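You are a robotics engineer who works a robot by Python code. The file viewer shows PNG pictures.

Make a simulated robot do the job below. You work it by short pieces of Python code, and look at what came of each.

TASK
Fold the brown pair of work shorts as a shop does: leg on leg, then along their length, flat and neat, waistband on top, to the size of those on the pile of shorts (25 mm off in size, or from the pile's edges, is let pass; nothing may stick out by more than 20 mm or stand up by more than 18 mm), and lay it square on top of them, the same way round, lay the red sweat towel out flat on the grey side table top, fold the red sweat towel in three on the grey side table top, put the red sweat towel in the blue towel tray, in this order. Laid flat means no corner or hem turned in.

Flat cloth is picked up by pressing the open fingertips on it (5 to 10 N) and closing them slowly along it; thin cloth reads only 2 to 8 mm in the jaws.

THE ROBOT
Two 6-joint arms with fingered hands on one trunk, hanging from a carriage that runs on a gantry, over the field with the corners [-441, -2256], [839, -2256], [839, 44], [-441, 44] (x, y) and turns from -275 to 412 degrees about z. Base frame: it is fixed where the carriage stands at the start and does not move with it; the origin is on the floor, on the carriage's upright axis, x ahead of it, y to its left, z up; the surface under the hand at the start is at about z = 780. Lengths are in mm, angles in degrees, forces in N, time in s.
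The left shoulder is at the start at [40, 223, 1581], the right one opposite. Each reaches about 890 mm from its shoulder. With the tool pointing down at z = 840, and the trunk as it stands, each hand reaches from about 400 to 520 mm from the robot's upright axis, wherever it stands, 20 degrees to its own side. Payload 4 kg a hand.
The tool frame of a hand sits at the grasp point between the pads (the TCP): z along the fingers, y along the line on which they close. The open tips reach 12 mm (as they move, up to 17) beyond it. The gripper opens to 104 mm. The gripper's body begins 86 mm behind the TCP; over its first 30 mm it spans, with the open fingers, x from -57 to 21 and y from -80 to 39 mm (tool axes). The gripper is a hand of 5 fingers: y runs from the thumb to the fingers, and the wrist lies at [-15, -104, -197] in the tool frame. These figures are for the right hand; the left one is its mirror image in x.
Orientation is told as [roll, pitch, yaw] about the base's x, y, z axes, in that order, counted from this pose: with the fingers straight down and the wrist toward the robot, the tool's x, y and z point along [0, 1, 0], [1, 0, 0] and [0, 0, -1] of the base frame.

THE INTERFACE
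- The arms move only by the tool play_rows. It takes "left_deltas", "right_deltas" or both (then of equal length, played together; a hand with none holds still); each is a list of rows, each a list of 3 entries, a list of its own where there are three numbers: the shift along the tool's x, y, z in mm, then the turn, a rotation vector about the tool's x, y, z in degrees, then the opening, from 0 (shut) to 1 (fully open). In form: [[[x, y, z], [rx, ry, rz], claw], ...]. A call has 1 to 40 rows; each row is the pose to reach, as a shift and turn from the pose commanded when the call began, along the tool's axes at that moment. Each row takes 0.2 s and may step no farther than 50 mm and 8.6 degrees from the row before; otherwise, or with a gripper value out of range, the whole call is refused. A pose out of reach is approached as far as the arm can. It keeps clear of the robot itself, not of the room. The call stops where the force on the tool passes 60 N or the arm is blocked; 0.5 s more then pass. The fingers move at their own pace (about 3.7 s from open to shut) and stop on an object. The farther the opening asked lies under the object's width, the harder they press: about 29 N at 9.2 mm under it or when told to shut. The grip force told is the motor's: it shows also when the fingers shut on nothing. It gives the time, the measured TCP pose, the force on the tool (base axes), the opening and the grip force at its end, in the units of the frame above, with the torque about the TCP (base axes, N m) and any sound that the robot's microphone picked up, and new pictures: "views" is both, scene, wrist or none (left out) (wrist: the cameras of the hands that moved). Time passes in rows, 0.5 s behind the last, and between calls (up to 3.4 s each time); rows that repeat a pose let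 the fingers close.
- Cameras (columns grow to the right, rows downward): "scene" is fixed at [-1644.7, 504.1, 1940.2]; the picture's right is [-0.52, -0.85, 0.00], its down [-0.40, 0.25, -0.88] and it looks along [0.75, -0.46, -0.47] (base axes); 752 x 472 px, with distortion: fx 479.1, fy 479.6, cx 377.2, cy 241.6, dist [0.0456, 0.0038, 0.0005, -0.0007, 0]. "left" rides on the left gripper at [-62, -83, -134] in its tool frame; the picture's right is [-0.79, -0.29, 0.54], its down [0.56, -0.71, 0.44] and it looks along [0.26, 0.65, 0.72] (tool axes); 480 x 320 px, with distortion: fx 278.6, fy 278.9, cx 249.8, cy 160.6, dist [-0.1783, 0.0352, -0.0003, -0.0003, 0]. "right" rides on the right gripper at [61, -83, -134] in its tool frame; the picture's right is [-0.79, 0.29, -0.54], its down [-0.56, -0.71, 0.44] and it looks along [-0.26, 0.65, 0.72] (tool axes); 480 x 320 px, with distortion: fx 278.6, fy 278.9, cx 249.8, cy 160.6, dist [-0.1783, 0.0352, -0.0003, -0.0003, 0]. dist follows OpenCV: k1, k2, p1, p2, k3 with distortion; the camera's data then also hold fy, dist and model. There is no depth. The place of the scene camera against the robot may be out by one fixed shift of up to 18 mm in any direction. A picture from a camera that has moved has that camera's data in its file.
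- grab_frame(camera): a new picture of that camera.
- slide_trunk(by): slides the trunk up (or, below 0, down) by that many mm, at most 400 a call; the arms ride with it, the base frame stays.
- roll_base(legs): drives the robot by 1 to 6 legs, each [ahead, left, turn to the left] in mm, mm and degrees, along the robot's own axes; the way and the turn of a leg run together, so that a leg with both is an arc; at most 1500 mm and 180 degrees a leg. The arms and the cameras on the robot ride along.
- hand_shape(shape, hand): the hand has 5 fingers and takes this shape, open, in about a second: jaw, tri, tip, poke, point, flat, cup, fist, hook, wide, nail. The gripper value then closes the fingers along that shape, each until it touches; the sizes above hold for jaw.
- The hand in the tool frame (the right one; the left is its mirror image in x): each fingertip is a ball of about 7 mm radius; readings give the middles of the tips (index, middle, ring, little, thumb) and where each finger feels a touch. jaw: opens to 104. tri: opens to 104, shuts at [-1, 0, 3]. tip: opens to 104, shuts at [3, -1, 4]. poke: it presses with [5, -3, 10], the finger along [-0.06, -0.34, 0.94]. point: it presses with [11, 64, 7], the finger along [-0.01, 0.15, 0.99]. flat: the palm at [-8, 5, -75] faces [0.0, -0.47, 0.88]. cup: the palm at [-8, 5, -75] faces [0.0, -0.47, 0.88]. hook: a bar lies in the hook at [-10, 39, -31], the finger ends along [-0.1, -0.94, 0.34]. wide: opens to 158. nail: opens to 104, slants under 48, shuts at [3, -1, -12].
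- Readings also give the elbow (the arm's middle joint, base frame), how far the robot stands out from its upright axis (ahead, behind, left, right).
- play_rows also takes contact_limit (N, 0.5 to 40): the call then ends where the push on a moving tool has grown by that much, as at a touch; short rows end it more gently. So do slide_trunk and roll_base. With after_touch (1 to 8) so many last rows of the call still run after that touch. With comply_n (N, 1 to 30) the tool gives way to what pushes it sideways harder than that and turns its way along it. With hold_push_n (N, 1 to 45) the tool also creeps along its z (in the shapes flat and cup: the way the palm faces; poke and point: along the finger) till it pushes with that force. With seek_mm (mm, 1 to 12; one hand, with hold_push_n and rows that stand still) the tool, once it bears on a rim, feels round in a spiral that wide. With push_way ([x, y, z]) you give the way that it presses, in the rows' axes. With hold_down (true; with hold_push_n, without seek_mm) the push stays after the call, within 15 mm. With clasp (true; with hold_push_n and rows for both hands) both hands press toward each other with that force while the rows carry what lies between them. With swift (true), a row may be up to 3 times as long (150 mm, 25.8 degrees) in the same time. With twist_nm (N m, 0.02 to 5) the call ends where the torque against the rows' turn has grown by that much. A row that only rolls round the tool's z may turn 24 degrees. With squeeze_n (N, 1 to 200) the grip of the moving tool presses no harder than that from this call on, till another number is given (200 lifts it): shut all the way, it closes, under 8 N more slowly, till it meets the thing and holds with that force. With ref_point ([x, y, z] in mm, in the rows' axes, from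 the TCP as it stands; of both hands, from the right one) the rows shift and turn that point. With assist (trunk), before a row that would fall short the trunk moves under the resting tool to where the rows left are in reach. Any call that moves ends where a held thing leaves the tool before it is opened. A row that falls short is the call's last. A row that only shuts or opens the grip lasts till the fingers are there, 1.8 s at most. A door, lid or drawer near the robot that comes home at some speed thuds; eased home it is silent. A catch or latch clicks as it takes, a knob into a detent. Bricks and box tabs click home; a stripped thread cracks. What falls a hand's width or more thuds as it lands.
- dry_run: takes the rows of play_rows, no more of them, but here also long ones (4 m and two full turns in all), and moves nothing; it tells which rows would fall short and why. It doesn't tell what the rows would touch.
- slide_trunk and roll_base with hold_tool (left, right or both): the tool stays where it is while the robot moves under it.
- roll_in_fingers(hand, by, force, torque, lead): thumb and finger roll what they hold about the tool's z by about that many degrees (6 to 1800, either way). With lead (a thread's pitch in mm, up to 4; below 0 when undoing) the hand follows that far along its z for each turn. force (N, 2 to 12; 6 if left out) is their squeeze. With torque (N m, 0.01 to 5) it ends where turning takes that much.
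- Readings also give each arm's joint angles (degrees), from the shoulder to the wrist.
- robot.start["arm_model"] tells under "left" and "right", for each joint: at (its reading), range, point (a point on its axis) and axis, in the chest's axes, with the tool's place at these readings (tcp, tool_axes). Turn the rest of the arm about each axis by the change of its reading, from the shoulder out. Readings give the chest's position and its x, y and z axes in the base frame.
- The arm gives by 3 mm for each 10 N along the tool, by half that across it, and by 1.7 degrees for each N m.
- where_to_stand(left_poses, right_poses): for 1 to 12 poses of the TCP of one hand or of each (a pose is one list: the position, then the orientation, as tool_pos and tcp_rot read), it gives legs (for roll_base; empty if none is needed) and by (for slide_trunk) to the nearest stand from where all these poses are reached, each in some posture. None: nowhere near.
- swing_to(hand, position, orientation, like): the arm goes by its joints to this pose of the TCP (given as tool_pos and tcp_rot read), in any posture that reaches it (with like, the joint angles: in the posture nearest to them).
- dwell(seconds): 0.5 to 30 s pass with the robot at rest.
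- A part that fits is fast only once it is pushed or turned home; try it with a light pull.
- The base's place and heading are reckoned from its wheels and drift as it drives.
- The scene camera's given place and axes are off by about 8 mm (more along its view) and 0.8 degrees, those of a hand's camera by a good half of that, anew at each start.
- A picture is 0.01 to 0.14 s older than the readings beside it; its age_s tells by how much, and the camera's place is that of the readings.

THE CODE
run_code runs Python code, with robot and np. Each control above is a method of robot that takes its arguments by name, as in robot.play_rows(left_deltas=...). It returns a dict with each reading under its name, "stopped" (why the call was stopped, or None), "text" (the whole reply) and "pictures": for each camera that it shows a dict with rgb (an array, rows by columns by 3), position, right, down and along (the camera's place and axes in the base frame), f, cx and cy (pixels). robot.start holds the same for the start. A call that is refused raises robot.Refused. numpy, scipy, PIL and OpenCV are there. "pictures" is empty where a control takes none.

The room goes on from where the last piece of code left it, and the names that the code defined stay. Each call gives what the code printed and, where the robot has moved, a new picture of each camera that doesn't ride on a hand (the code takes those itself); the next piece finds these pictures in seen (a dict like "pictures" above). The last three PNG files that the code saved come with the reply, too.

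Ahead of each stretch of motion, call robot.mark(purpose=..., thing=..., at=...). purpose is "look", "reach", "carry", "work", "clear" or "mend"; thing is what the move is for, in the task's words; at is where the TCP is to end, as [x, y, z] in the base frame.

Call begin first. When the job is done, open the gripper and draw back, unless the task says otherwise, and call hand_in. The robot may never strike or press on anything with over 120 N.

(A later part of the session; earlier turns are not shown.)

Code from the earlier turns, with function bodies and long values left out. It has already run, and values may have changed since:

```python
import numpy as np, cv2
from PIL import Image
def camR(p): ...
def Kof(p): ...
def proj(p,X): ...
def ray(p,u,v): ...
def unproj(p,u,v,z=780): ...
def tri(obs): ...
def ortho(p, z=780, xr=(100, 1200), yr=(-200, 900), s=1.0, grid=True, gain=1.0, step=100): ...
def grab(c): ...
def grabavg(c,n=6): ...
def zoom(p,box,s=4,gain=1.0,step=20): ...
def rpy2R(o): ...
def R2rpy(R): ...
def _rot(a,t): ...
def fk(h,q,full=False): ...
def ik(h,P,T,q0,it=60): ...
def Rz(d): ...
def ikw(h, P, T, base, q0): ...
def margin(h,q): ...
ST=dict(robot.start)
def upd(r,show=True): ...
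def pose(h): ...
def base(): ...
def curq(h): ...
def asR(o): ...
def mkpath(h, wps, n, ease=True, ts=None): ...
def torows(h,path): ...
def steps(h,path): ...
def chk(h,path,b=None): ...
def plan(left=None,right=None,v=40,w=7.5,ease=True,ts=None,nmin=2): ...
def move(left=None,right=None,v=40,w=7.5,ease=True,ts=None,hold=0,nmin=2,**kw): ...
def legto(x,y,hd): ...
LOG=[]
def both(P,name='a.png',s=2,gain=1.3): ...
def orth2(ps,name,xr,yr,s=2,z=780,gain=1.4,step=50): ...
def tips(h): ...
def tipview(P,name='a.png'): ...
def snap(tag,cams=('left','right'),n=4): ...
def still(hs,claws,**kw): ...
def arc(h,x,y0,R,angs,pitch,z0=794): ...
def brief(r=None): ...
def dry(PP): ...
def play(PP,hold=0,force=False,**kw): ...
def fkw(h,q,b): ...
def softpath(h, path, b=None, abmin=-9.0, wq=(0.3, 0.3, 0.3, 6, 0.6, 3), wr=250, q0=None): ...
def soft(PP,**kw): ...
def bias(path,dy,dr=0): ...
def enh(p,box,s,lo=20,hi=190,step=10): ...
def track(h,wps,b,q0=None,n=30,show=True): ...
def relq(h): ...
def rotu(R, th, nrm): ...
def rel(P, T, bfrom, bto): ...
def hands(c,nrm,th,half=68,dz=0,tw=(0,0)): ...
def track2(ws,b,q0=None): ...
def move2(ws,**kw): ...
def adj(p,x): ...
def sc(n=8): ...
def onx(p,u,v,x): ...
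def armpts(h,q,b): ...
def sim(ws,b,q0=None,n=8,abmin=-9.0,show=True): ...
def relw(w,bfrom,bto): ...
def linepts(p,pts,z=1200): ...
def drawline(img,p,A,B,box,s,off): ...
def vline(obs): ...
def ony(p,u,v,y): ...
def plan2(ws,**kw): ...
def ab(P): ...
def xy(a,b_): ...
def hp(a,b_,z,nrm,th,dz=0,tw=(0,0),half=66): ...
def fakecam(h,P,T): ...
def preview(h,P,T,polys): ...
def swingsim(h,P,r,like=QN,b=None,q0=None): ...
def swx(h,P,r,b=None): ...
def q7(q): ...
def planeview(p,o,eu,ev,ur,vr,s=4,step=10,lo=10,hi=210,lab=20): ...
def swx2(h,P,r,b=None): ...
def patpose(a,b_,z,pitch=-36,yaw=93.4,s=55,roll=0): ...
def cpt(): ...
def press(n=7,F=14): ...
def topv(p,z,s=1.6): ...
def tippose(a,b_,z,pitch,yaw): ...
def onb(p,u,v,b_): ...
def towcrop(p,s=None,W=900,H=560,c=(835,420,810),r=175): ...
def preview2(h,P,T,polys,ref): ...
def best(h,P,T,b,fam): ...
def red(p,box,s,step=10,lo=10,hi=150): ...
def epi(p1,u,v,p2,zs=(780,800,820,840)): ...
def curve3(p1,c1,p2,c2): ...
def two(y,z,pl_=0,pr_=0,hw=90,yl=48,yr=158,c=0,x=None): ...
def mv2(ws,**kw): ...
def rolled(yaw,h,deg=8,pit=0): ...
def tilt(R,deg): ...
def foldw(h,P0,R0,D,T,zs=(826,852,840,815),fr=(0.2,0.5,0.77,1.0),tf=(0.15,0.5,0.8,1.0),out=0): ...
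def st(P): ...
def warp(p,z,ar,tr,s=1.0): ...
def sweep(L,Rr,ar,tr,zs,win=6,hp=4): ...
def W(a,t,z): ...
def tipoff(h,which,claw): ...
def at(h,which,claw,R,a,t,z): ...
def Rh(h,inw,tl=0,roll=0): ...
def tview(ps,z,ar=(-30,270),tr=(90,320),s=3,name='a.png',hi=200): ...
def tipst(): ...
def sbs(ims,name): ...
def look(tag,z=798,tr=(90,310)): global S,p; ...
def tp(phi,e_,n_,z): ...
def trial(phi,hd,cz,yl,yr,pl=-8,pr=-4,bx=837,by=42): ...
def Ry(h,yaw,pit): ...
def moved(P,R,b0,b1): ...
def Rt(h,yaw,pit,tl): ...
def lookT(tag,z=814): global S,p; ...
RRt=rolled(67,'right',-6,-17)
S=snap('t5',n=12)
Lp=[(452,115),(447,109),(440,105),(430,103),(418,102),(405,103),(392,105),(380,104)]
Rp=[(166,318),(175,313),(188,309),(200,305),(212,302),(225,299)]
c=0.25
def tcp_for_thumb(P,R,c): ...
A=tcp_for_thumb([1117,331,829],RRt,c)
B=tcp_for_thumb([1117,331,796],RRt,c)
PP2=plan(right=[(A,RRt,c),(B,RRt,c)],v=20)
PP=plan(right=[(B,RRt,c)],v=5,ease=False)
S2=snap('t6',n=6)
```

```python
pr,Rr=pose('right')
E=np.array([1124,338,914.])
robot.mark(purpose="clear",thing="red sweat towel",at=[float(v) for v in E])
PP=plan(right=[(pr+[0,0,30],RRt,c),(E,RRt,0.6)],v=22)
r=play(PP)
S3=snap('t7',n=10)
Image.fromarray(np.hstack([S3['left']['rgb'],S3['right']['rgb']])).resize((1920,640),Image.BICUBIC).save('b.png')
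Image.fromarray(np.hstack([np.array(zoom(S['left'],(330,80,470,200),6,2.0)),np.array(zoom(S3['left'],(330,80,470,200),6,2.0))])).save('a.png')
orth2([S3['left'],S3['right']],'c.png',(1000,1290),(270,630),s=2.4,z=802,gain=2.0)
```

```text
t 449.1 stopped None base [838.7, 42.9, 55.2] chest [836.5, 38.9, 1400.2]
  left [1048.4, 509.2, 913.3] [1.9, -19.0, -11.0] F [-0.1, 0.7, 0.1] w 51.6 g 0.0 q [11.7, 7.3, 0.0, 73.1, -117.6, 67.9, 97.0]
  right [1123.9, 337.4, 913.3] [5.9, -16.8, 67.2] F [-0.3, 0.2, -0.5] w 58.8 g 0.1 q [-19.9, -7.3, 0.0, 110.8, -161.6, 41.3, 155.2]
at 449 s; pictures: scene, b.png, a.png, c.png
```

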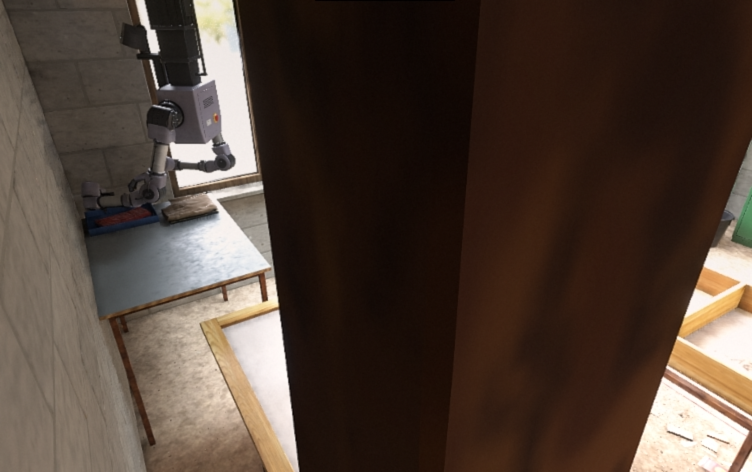

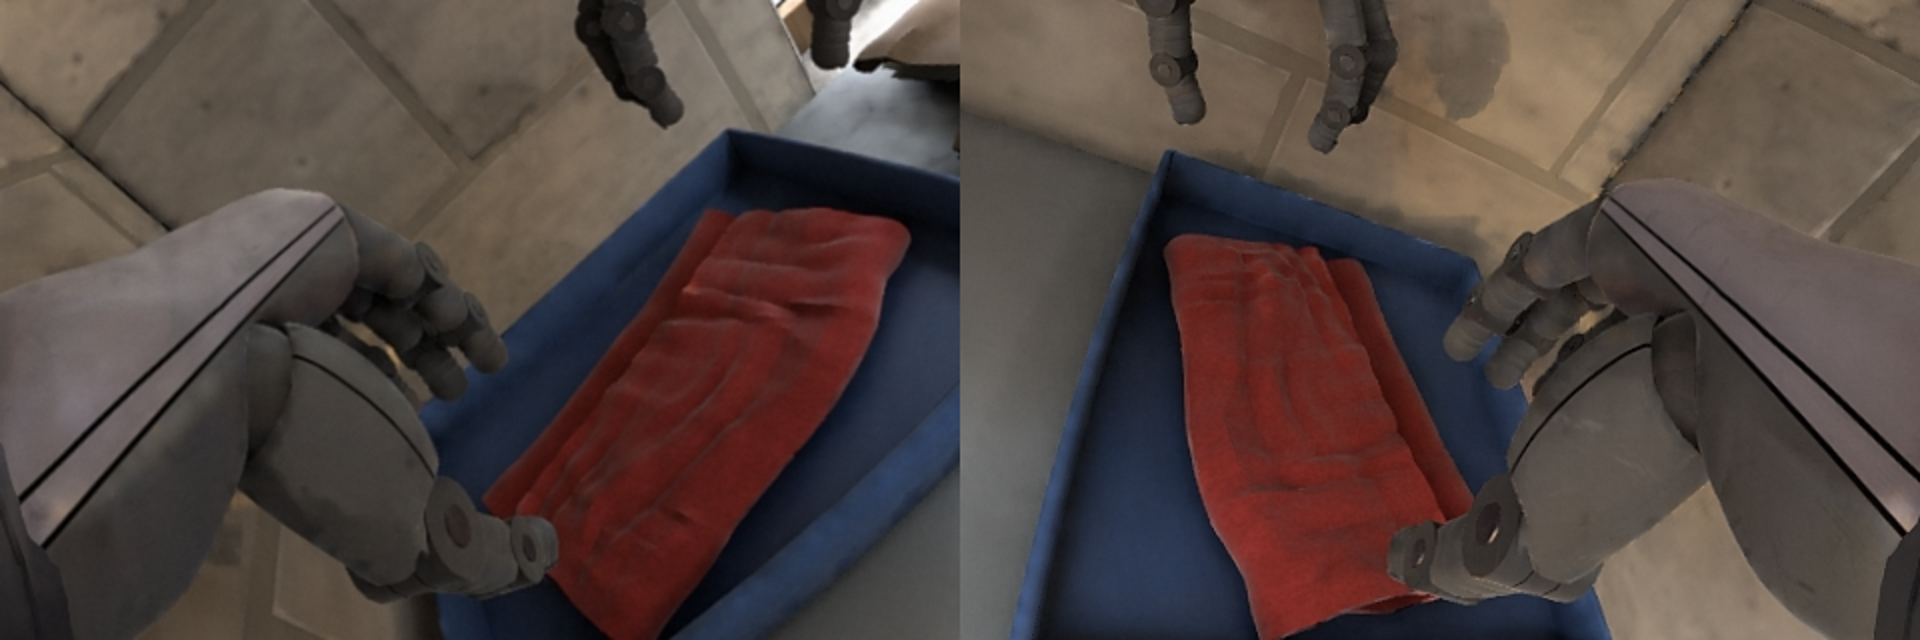

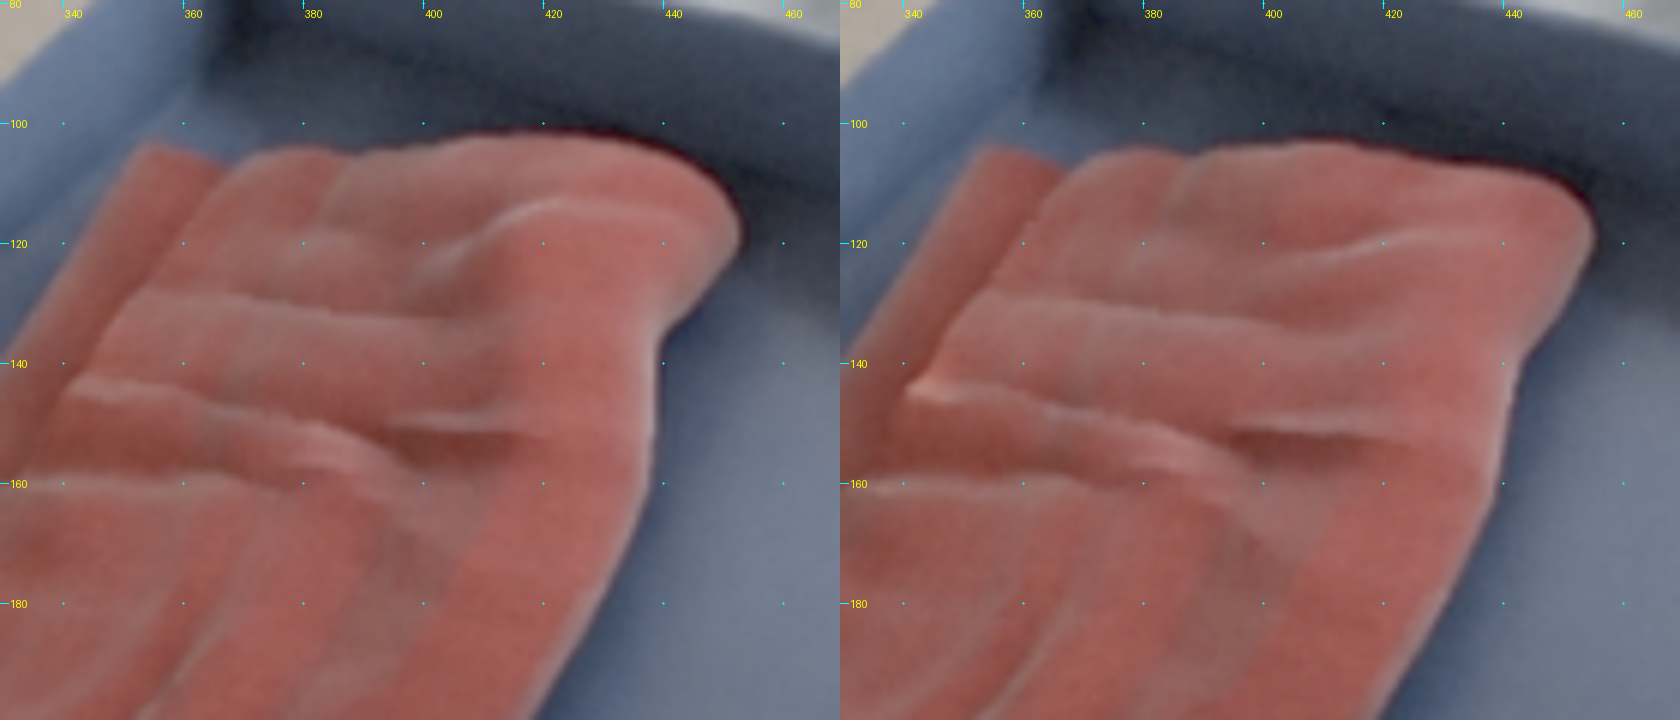

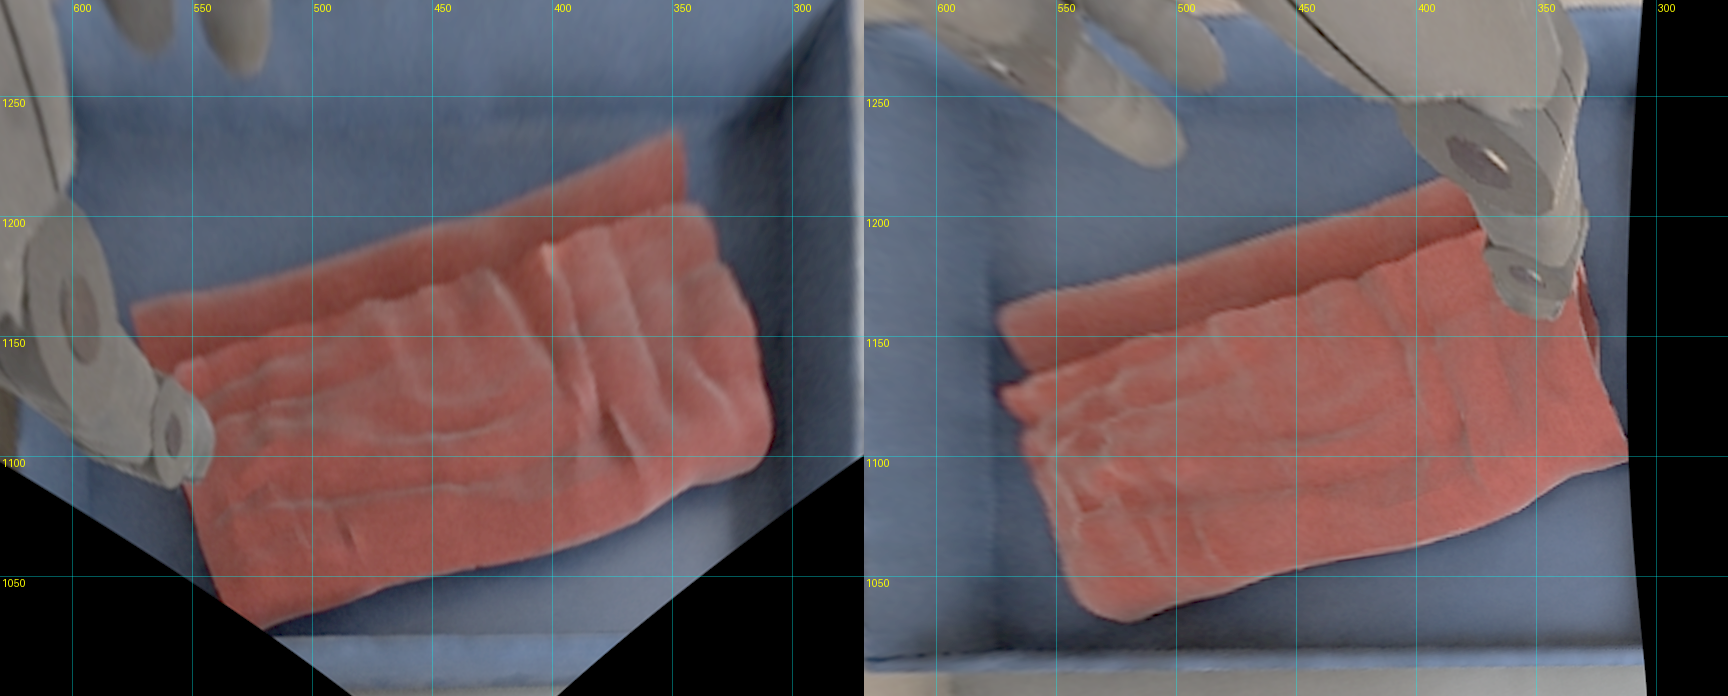

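```python
print(ST['trunk travel left (down, up)'])
pl,_=pose('left')
robot.mark(purpose="clear",thing="red sweat towel",at=[float(pl[0]),float(pl[1]),float(pl[2]+150)])
r=upd(robot.slide_trunk(by=150))
S4=snap('t8',n=10); p=sc(12)
Image.fromarray(np.hstack([S4['left']['rgb'],S4['right']['rgb']])).resize((1920,640),Image.BICUBIC).save('b.png')
zoom(p,(70,160,240,250),8,1.5).save('c.png')
orth2([S4['left'],S4['right']],'a.png',(900,1320),(0,640),s=1.4,z=805,gain=1.8)
```

```text
[-573.0, 227.0]
t 451.5 stopped None base [838.8, 42.9, 55.2] chest [836.5, 38.9, 1550.4]
  left [1048.4, 509.3, 1062.7] [1.9, -19.0, -11.1] F [-0.1, 0.7, 0.1] w 51.6 g 0.0 q [11.8, 7.3, 0.0, 72.9, -117.5, 67.8, 96.9]
  right [1123.5, 337.4, 1062.6] [5.9, -16.8, 67.2] F [-0.4, 0.0, -0.8] w 60.0 g 0.1 q [-20.0, -7.4, 0.0, 110.6, -161.6, 41.0, 155.0]
at 452 s; pictures: scene, b.png, c.png, a.png
```

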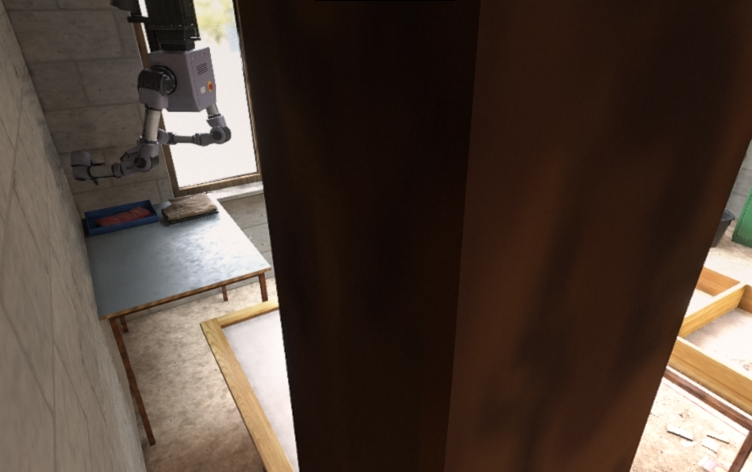

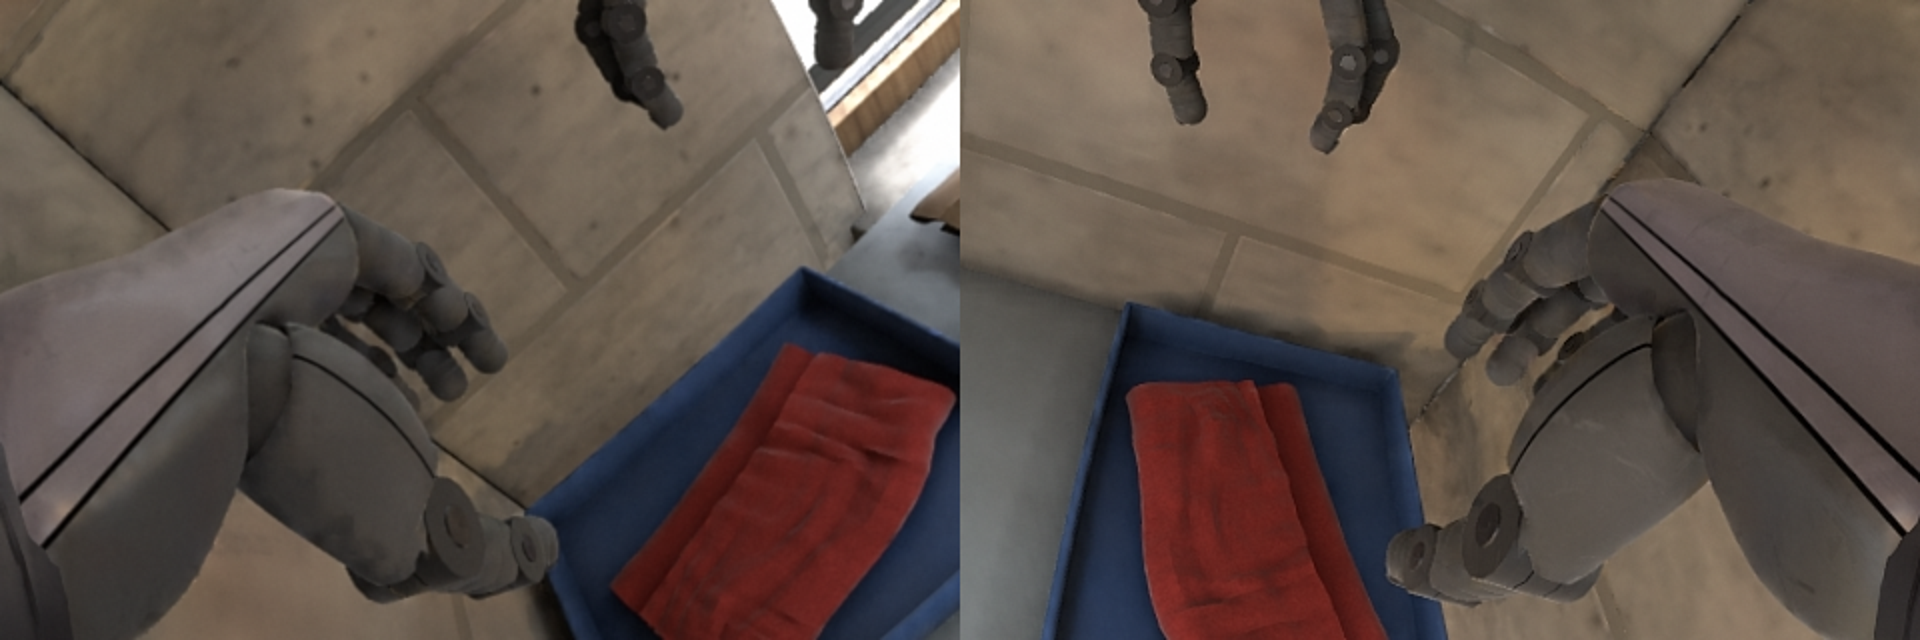

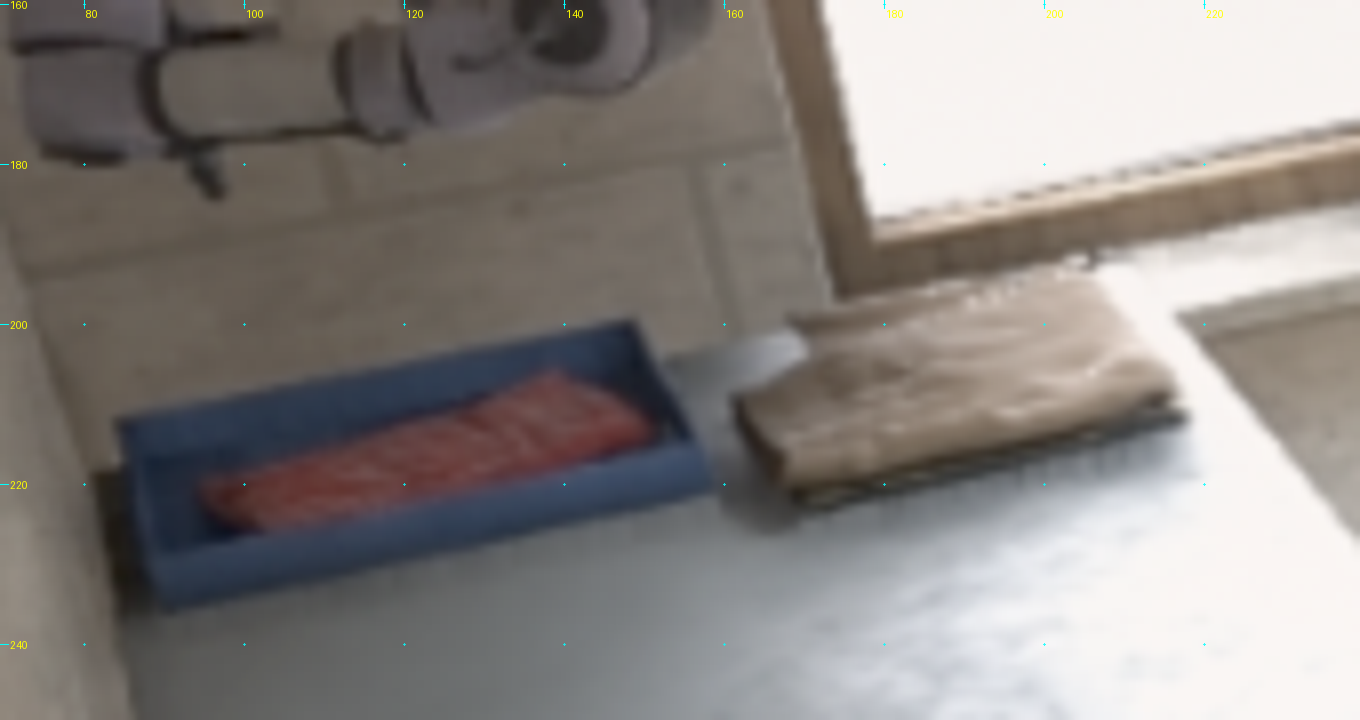

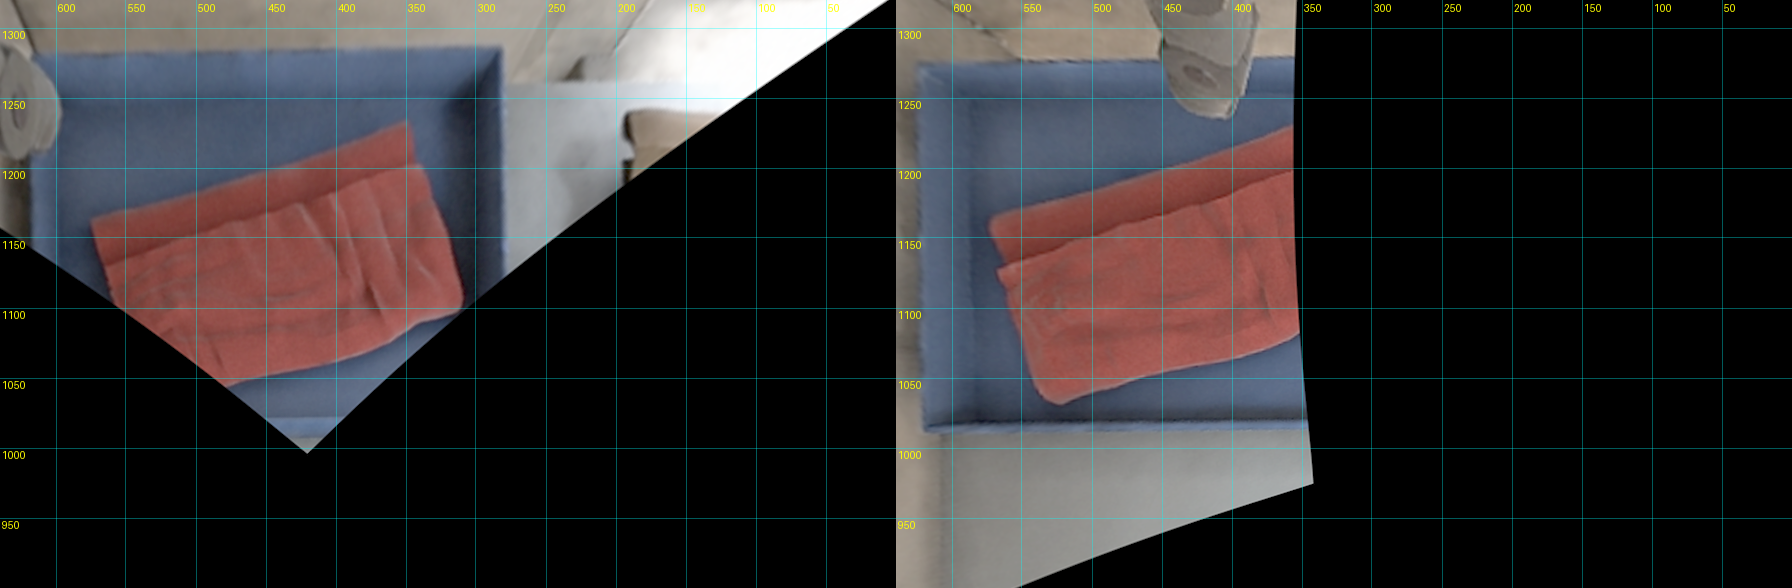

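```python
for i,q in list(enumerate(LOG))[-130:]:
    if q.get('cam')!='scene': print(i,q.get('tag'),q.get('cam'),np.round(q['tool'][0]).tolist() if 'tool' in q else '')
```

```text
137 p73 right [726.0, 273.0, 842.0]
138 p74 left [585.0, 346.0, 1240.0]
139 p74 right [766.0, 344.0, 1240.0]
140 p74 left [585.0, 346.0, 1240.0]
141 p74 right [766.0, 344.0, 1240.0]
142 p75 left [496.0, 85.0, 821.0]
143 p75 right [679.0, 86.0, 821.0]
144 p76 left [451.0, 91.0, 930.0]
145 p76 right [721.0, 91.0, 930.0]
146 p77 left [497.0, 49.0, 884.0]
147 p77 right [760.0, 109.0, 884.0]
148 p78 left [603.0, 36.0, 794.0]
149 p78 right [612.0, 255.0, 794.0]
150 p79 left [594.0, 14.0, 796.0]
151 p79 right [612.0, 255.0, 794.0]
152 p80 left [499.0, 69.0, 903.0]
153 p80 right [720.0, 214.0, 914.0]
154 p81 left [490.0, 110.0, 882.0]
155 p81 right [720.0, 214.0, 914.0]
156 p82 left [467.0, 336.0, 846.0]
157 p82 right [646.0, 398.0, 845.0]
158 p83 left [465.0, 355.0, 794.0]
159 p83 right [641.0, 422.0, 793.0]
160 p84 left [469.0, 339.0, 820.0]
161 p84 right [645.0, 406.0, 820.0]
162 p85 left [469.0, 339.0, 820.0]
163 p85 right [645.0, 406.0, 820.0]
164 mendL left [469.0, 339.0, 820.0]
165 mendL right [645.0, 406.0, 820.0]
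166 mendL2 left [468.0, 348.0, 807.0]
167 mendR left [468.0, 348.0, 807.0]
168 mendR right [645.0, 406.0, 820.0]
169 mend3 left [468.0, 348.0, 796.0]
170 mend3 right [640.0, 414.0, 796.0]
171 mend4 left [470.0, 350.0, 795.0]
172 mend4 right [638.0, 415.0, 794.0]
173 mend5 left [470.0, 350.0, 795.0]
174 mend5 right [638.0, 415.0, 794.0]
175 mend6 left [469.0, 332.0, 796.0]
176 mend6 right [638.0, 415.0, 794.0]
177 mend7 left [470.0, 335.0, 793.0]
178 mend7 right [638.0, 415.0, 794.0]
179 fold1 left [498.0, 196.0, 811.0]
180 fold1 right [673.0, 268.0, 813.0]
181 fold1b left [497.0, 196.0, 811.0]
182 fold1b right [679.0, 241.0, 814.0]
183 rel1 left [498.0, 196.0, 819.0]
184 rel1 right [679.0, 241.0, 820.0]
185 rel1b left [498.0, 196.0, 819.0]
186 rel1b right [679.0, 241.0, 820.0]
187 push1 left [514.0, 235.0, 802.0]
188 push1 right [648.0, 264.0, 801.0]
189 sweep1 left [516.0, 138.0, 803.0]
190 sweep1 right [688.0, 176.0, 802.0]
191 sweep1b left [516.0, 138.0, 803.0]
192 sweep1b right [688.0, 176.0, 802.0]
193 grip2 left [528.0, 160.0, 800.0]
194 grip2 right [668.0, 199.0, 800.0]
195 top2 left [501.0, 272.0, 892.0]
196 top2 right [644.0, 314.0, 893.0]
197 pull2 left [483.0, 356.0, 866.0]
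198 pull2 right [626.0, 395.0, 865.0]
199 lay2 left [519.0, 189.0, 833.0]
200 lay2 right [662.0, 229.0, 834.0]
201 lay3 left [525.0, 169.0, 809.0]
202 lay3 right [667.0, 209.0, 808.0]
203 rel3 left [518.0, 143.0, 811.0]
204 rel3 right [681.0, 189.0, 811.0]
205 near1 left [545.0, 29.0, 812.0]
206 near1 right [715.0, 78.0, 812.0]
207 near2 left [546.0, 34.0, 792.0]
208 near2 right [710.0, 93.0, 792.0]
209 fold2 left [505.0, 199.0, 815.0]
210 fold2 right [678.0, 252.0, 815.0]
211 rel4 left [546.0, 202.0, 826.0]
212 rel4 right [638.0, 234.0, 825.0]
213 scoop1 left [532.0, 252.0, 818.0]
214 scoop1 right [634.0, 289.0, 818.0]
215 hem1 left [525.0, 239.0, 834.0]
216 hem1 right [622.0, 279.0, 806.0]
217 hem2 left [525.0, 239.0, 834.0]
218 hem2 right [624.0, 267.0, 805.0]
219 hem3 left [525.0, 239.0, 834.0]
220 hem3 right [641.0, 252.0, 802.0]
221 hem4 left [530.0, 217.0, 852.0]
222 hem4 right [652.0, 238.0, 847.0]
223 hem4b left [530.0, 217.0, 852.0]
224 hem4b right [652.0, 238.0, 847.0]
225 hem5 left [547.0, 239.0, 807.0]
226 hem5 right [652.0, 238.0, 847.0]
227 hem6 left [538.0, 220.0, 803.0]
228 hem6 right [652.0, 238.0, 847.0]
229 back1 left [542.0, 102.0, 850.0]
230 back1 right [671.0, 148.0, 850.0]
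231 fold3 left [521.0, 184.0, 813.0]
232 fold3 right [642.0, 241.0, 812.0]
233 rel5 left [527.0, 219.0, 824.0]
234 rel5 right [634.0, 269.0, 821.0]
235 pack1 left [499.0, 153.0, 900.0]
236 pack1 right [702.0, 212.0, 900.0]
237 pick1 left [527.0, 155.0, 796.0]
238 pick1 right [672.0, 204.0, 796.0]
239 pick2 left [522.0, 173.0, 797.0]
240 pick2 right [665.0, 223.0, 798.0]
241 lift1 left [506.0, 251.0, 943.0]
242 lift1 right [647.0, 301.0, 943.0]
243 attray left [992.0, 404.0, 943.0]
244 attray right [1124.0, 334.0, 942.0]
245 hover left [1179.0, 537.0, 950.0]
246 hover right [1217.0, 400.0, 950.0]
247 touch left [1189.0, 540.0, 894.0]
248 touch right [1213.0, 397.0, 895.0]
249 t0 left [1189.0, 540.0, 894.0]
250 t0 right [1213.0, 397.0, 895.0]
251 t1 left [1113.0, 523.0, 850.0]
252 t1 right [1148.0, 382.0, 851.0]
253 t2 left [1076.0, 514.0, 811.0]
254 t2 right [1117.0, 374.0, 811.0]
255 t3 left [1063.0, 514.0, 814.0]
256 t3 right [1110.0, 364.0, 813.0]
257 t4 left [1048.0, 509.0, 913.0]
258 t4 right [1120.0, 340.0, 914.0]
259 t5 left [1048.0, 509.0, 913.0]
260 t5 right [1120.0, 340.0, 914.0]
261 t6 left [1049.0, 509.0, 913.0]
262 t6 right [1125.0, 348.0, 812.0]
263 t7 left [1048.0, 509.0, 913.0]
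264 t7 right [1124.0, 337.0, 913.0]
265 t8 left [1048.0, 509.0, 1063.0]
266 t8 right [1124.0, 337.0, 1063.0]
at 452 s; pictures: none, as the robot has not moved
```

```python
orth2([LOG[235],LOG[236]],'a.png',(400,760),(80,420),s=2.4,z=795,gain=1.5)
orth2([LOG[154],LOG[155]],'b.png',(350,850),(-40,500),s=1.6,z=782,gain=1.5)
orth2([LOG[203],LOG[204]],'c.png',(350,850),(-40,400),s=1.8,z=786,gain=1.5)
```

```text
at 452 s; pictures: a.png, b.png, c.png
```

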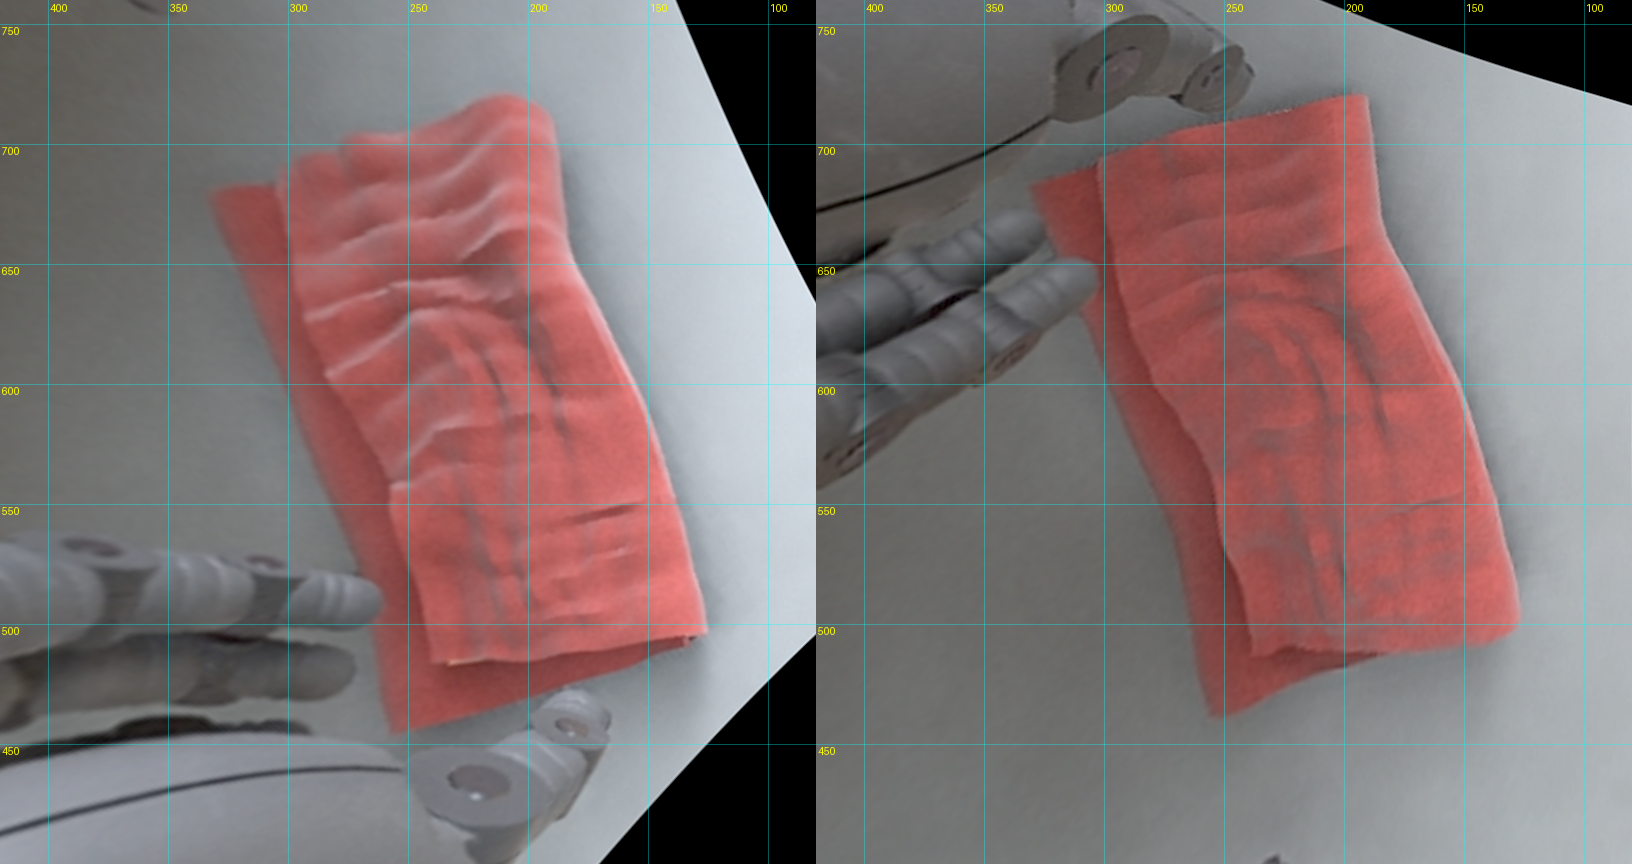

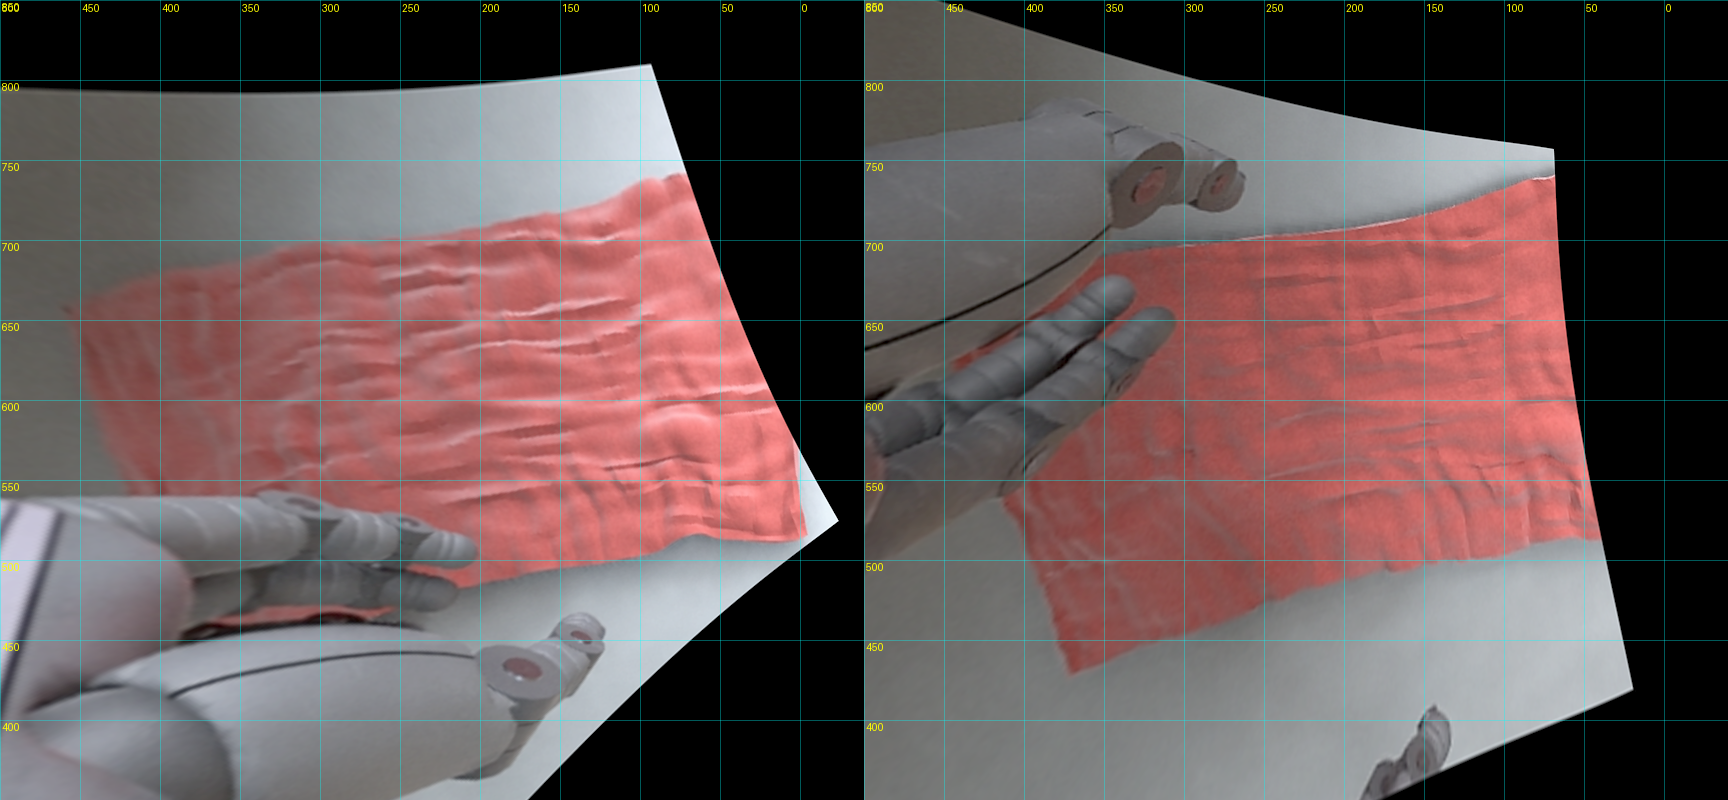

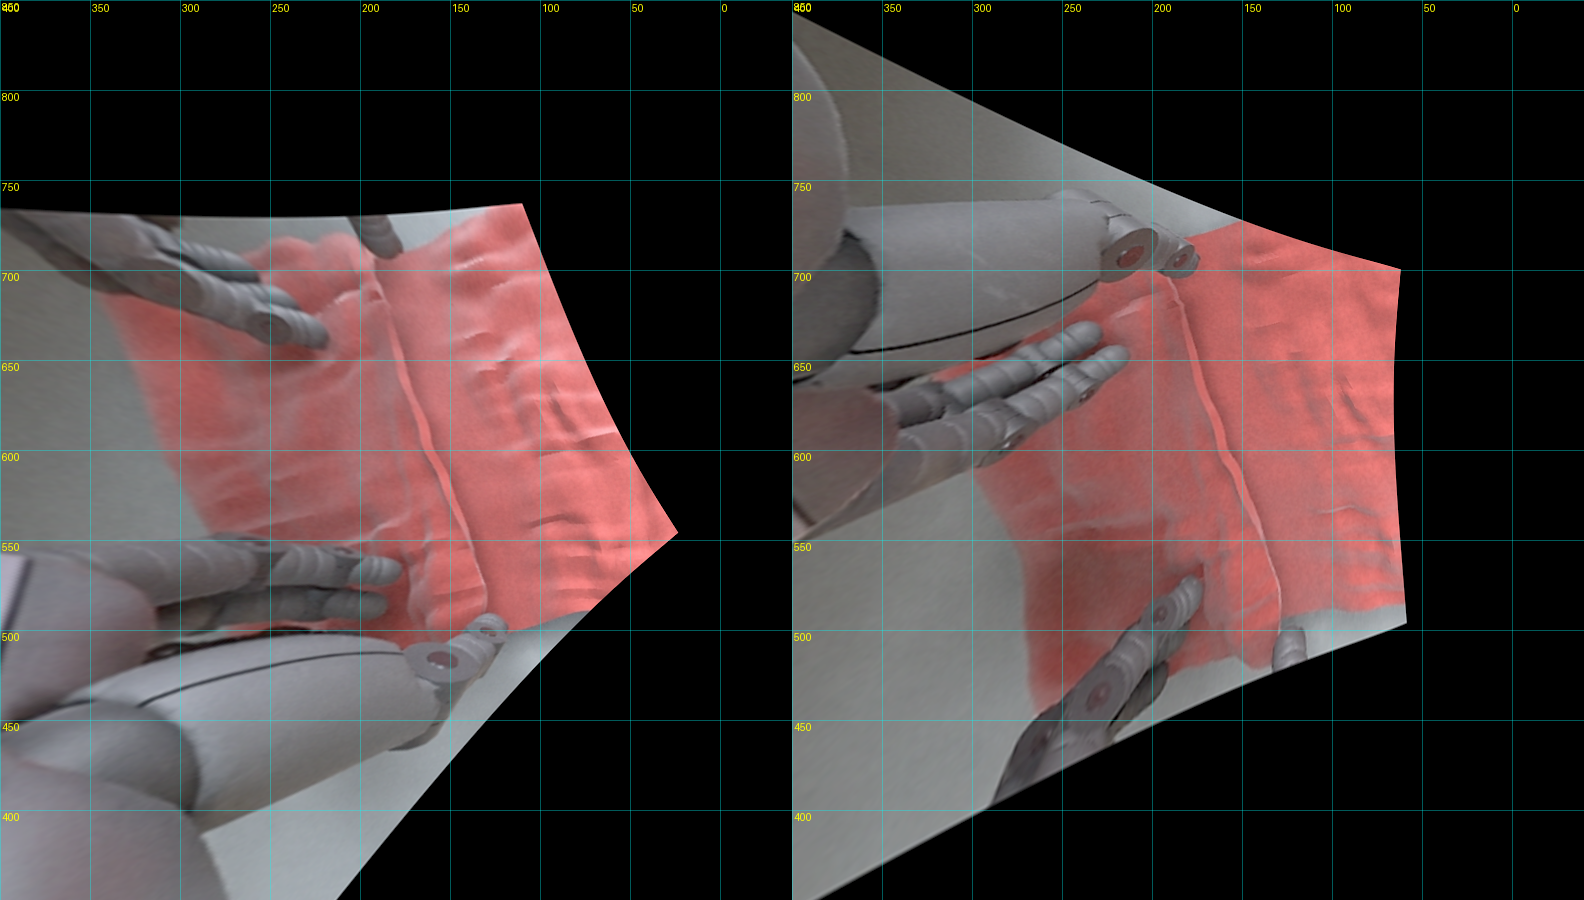

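Request:
hand_in()

```text
Handed in.
```

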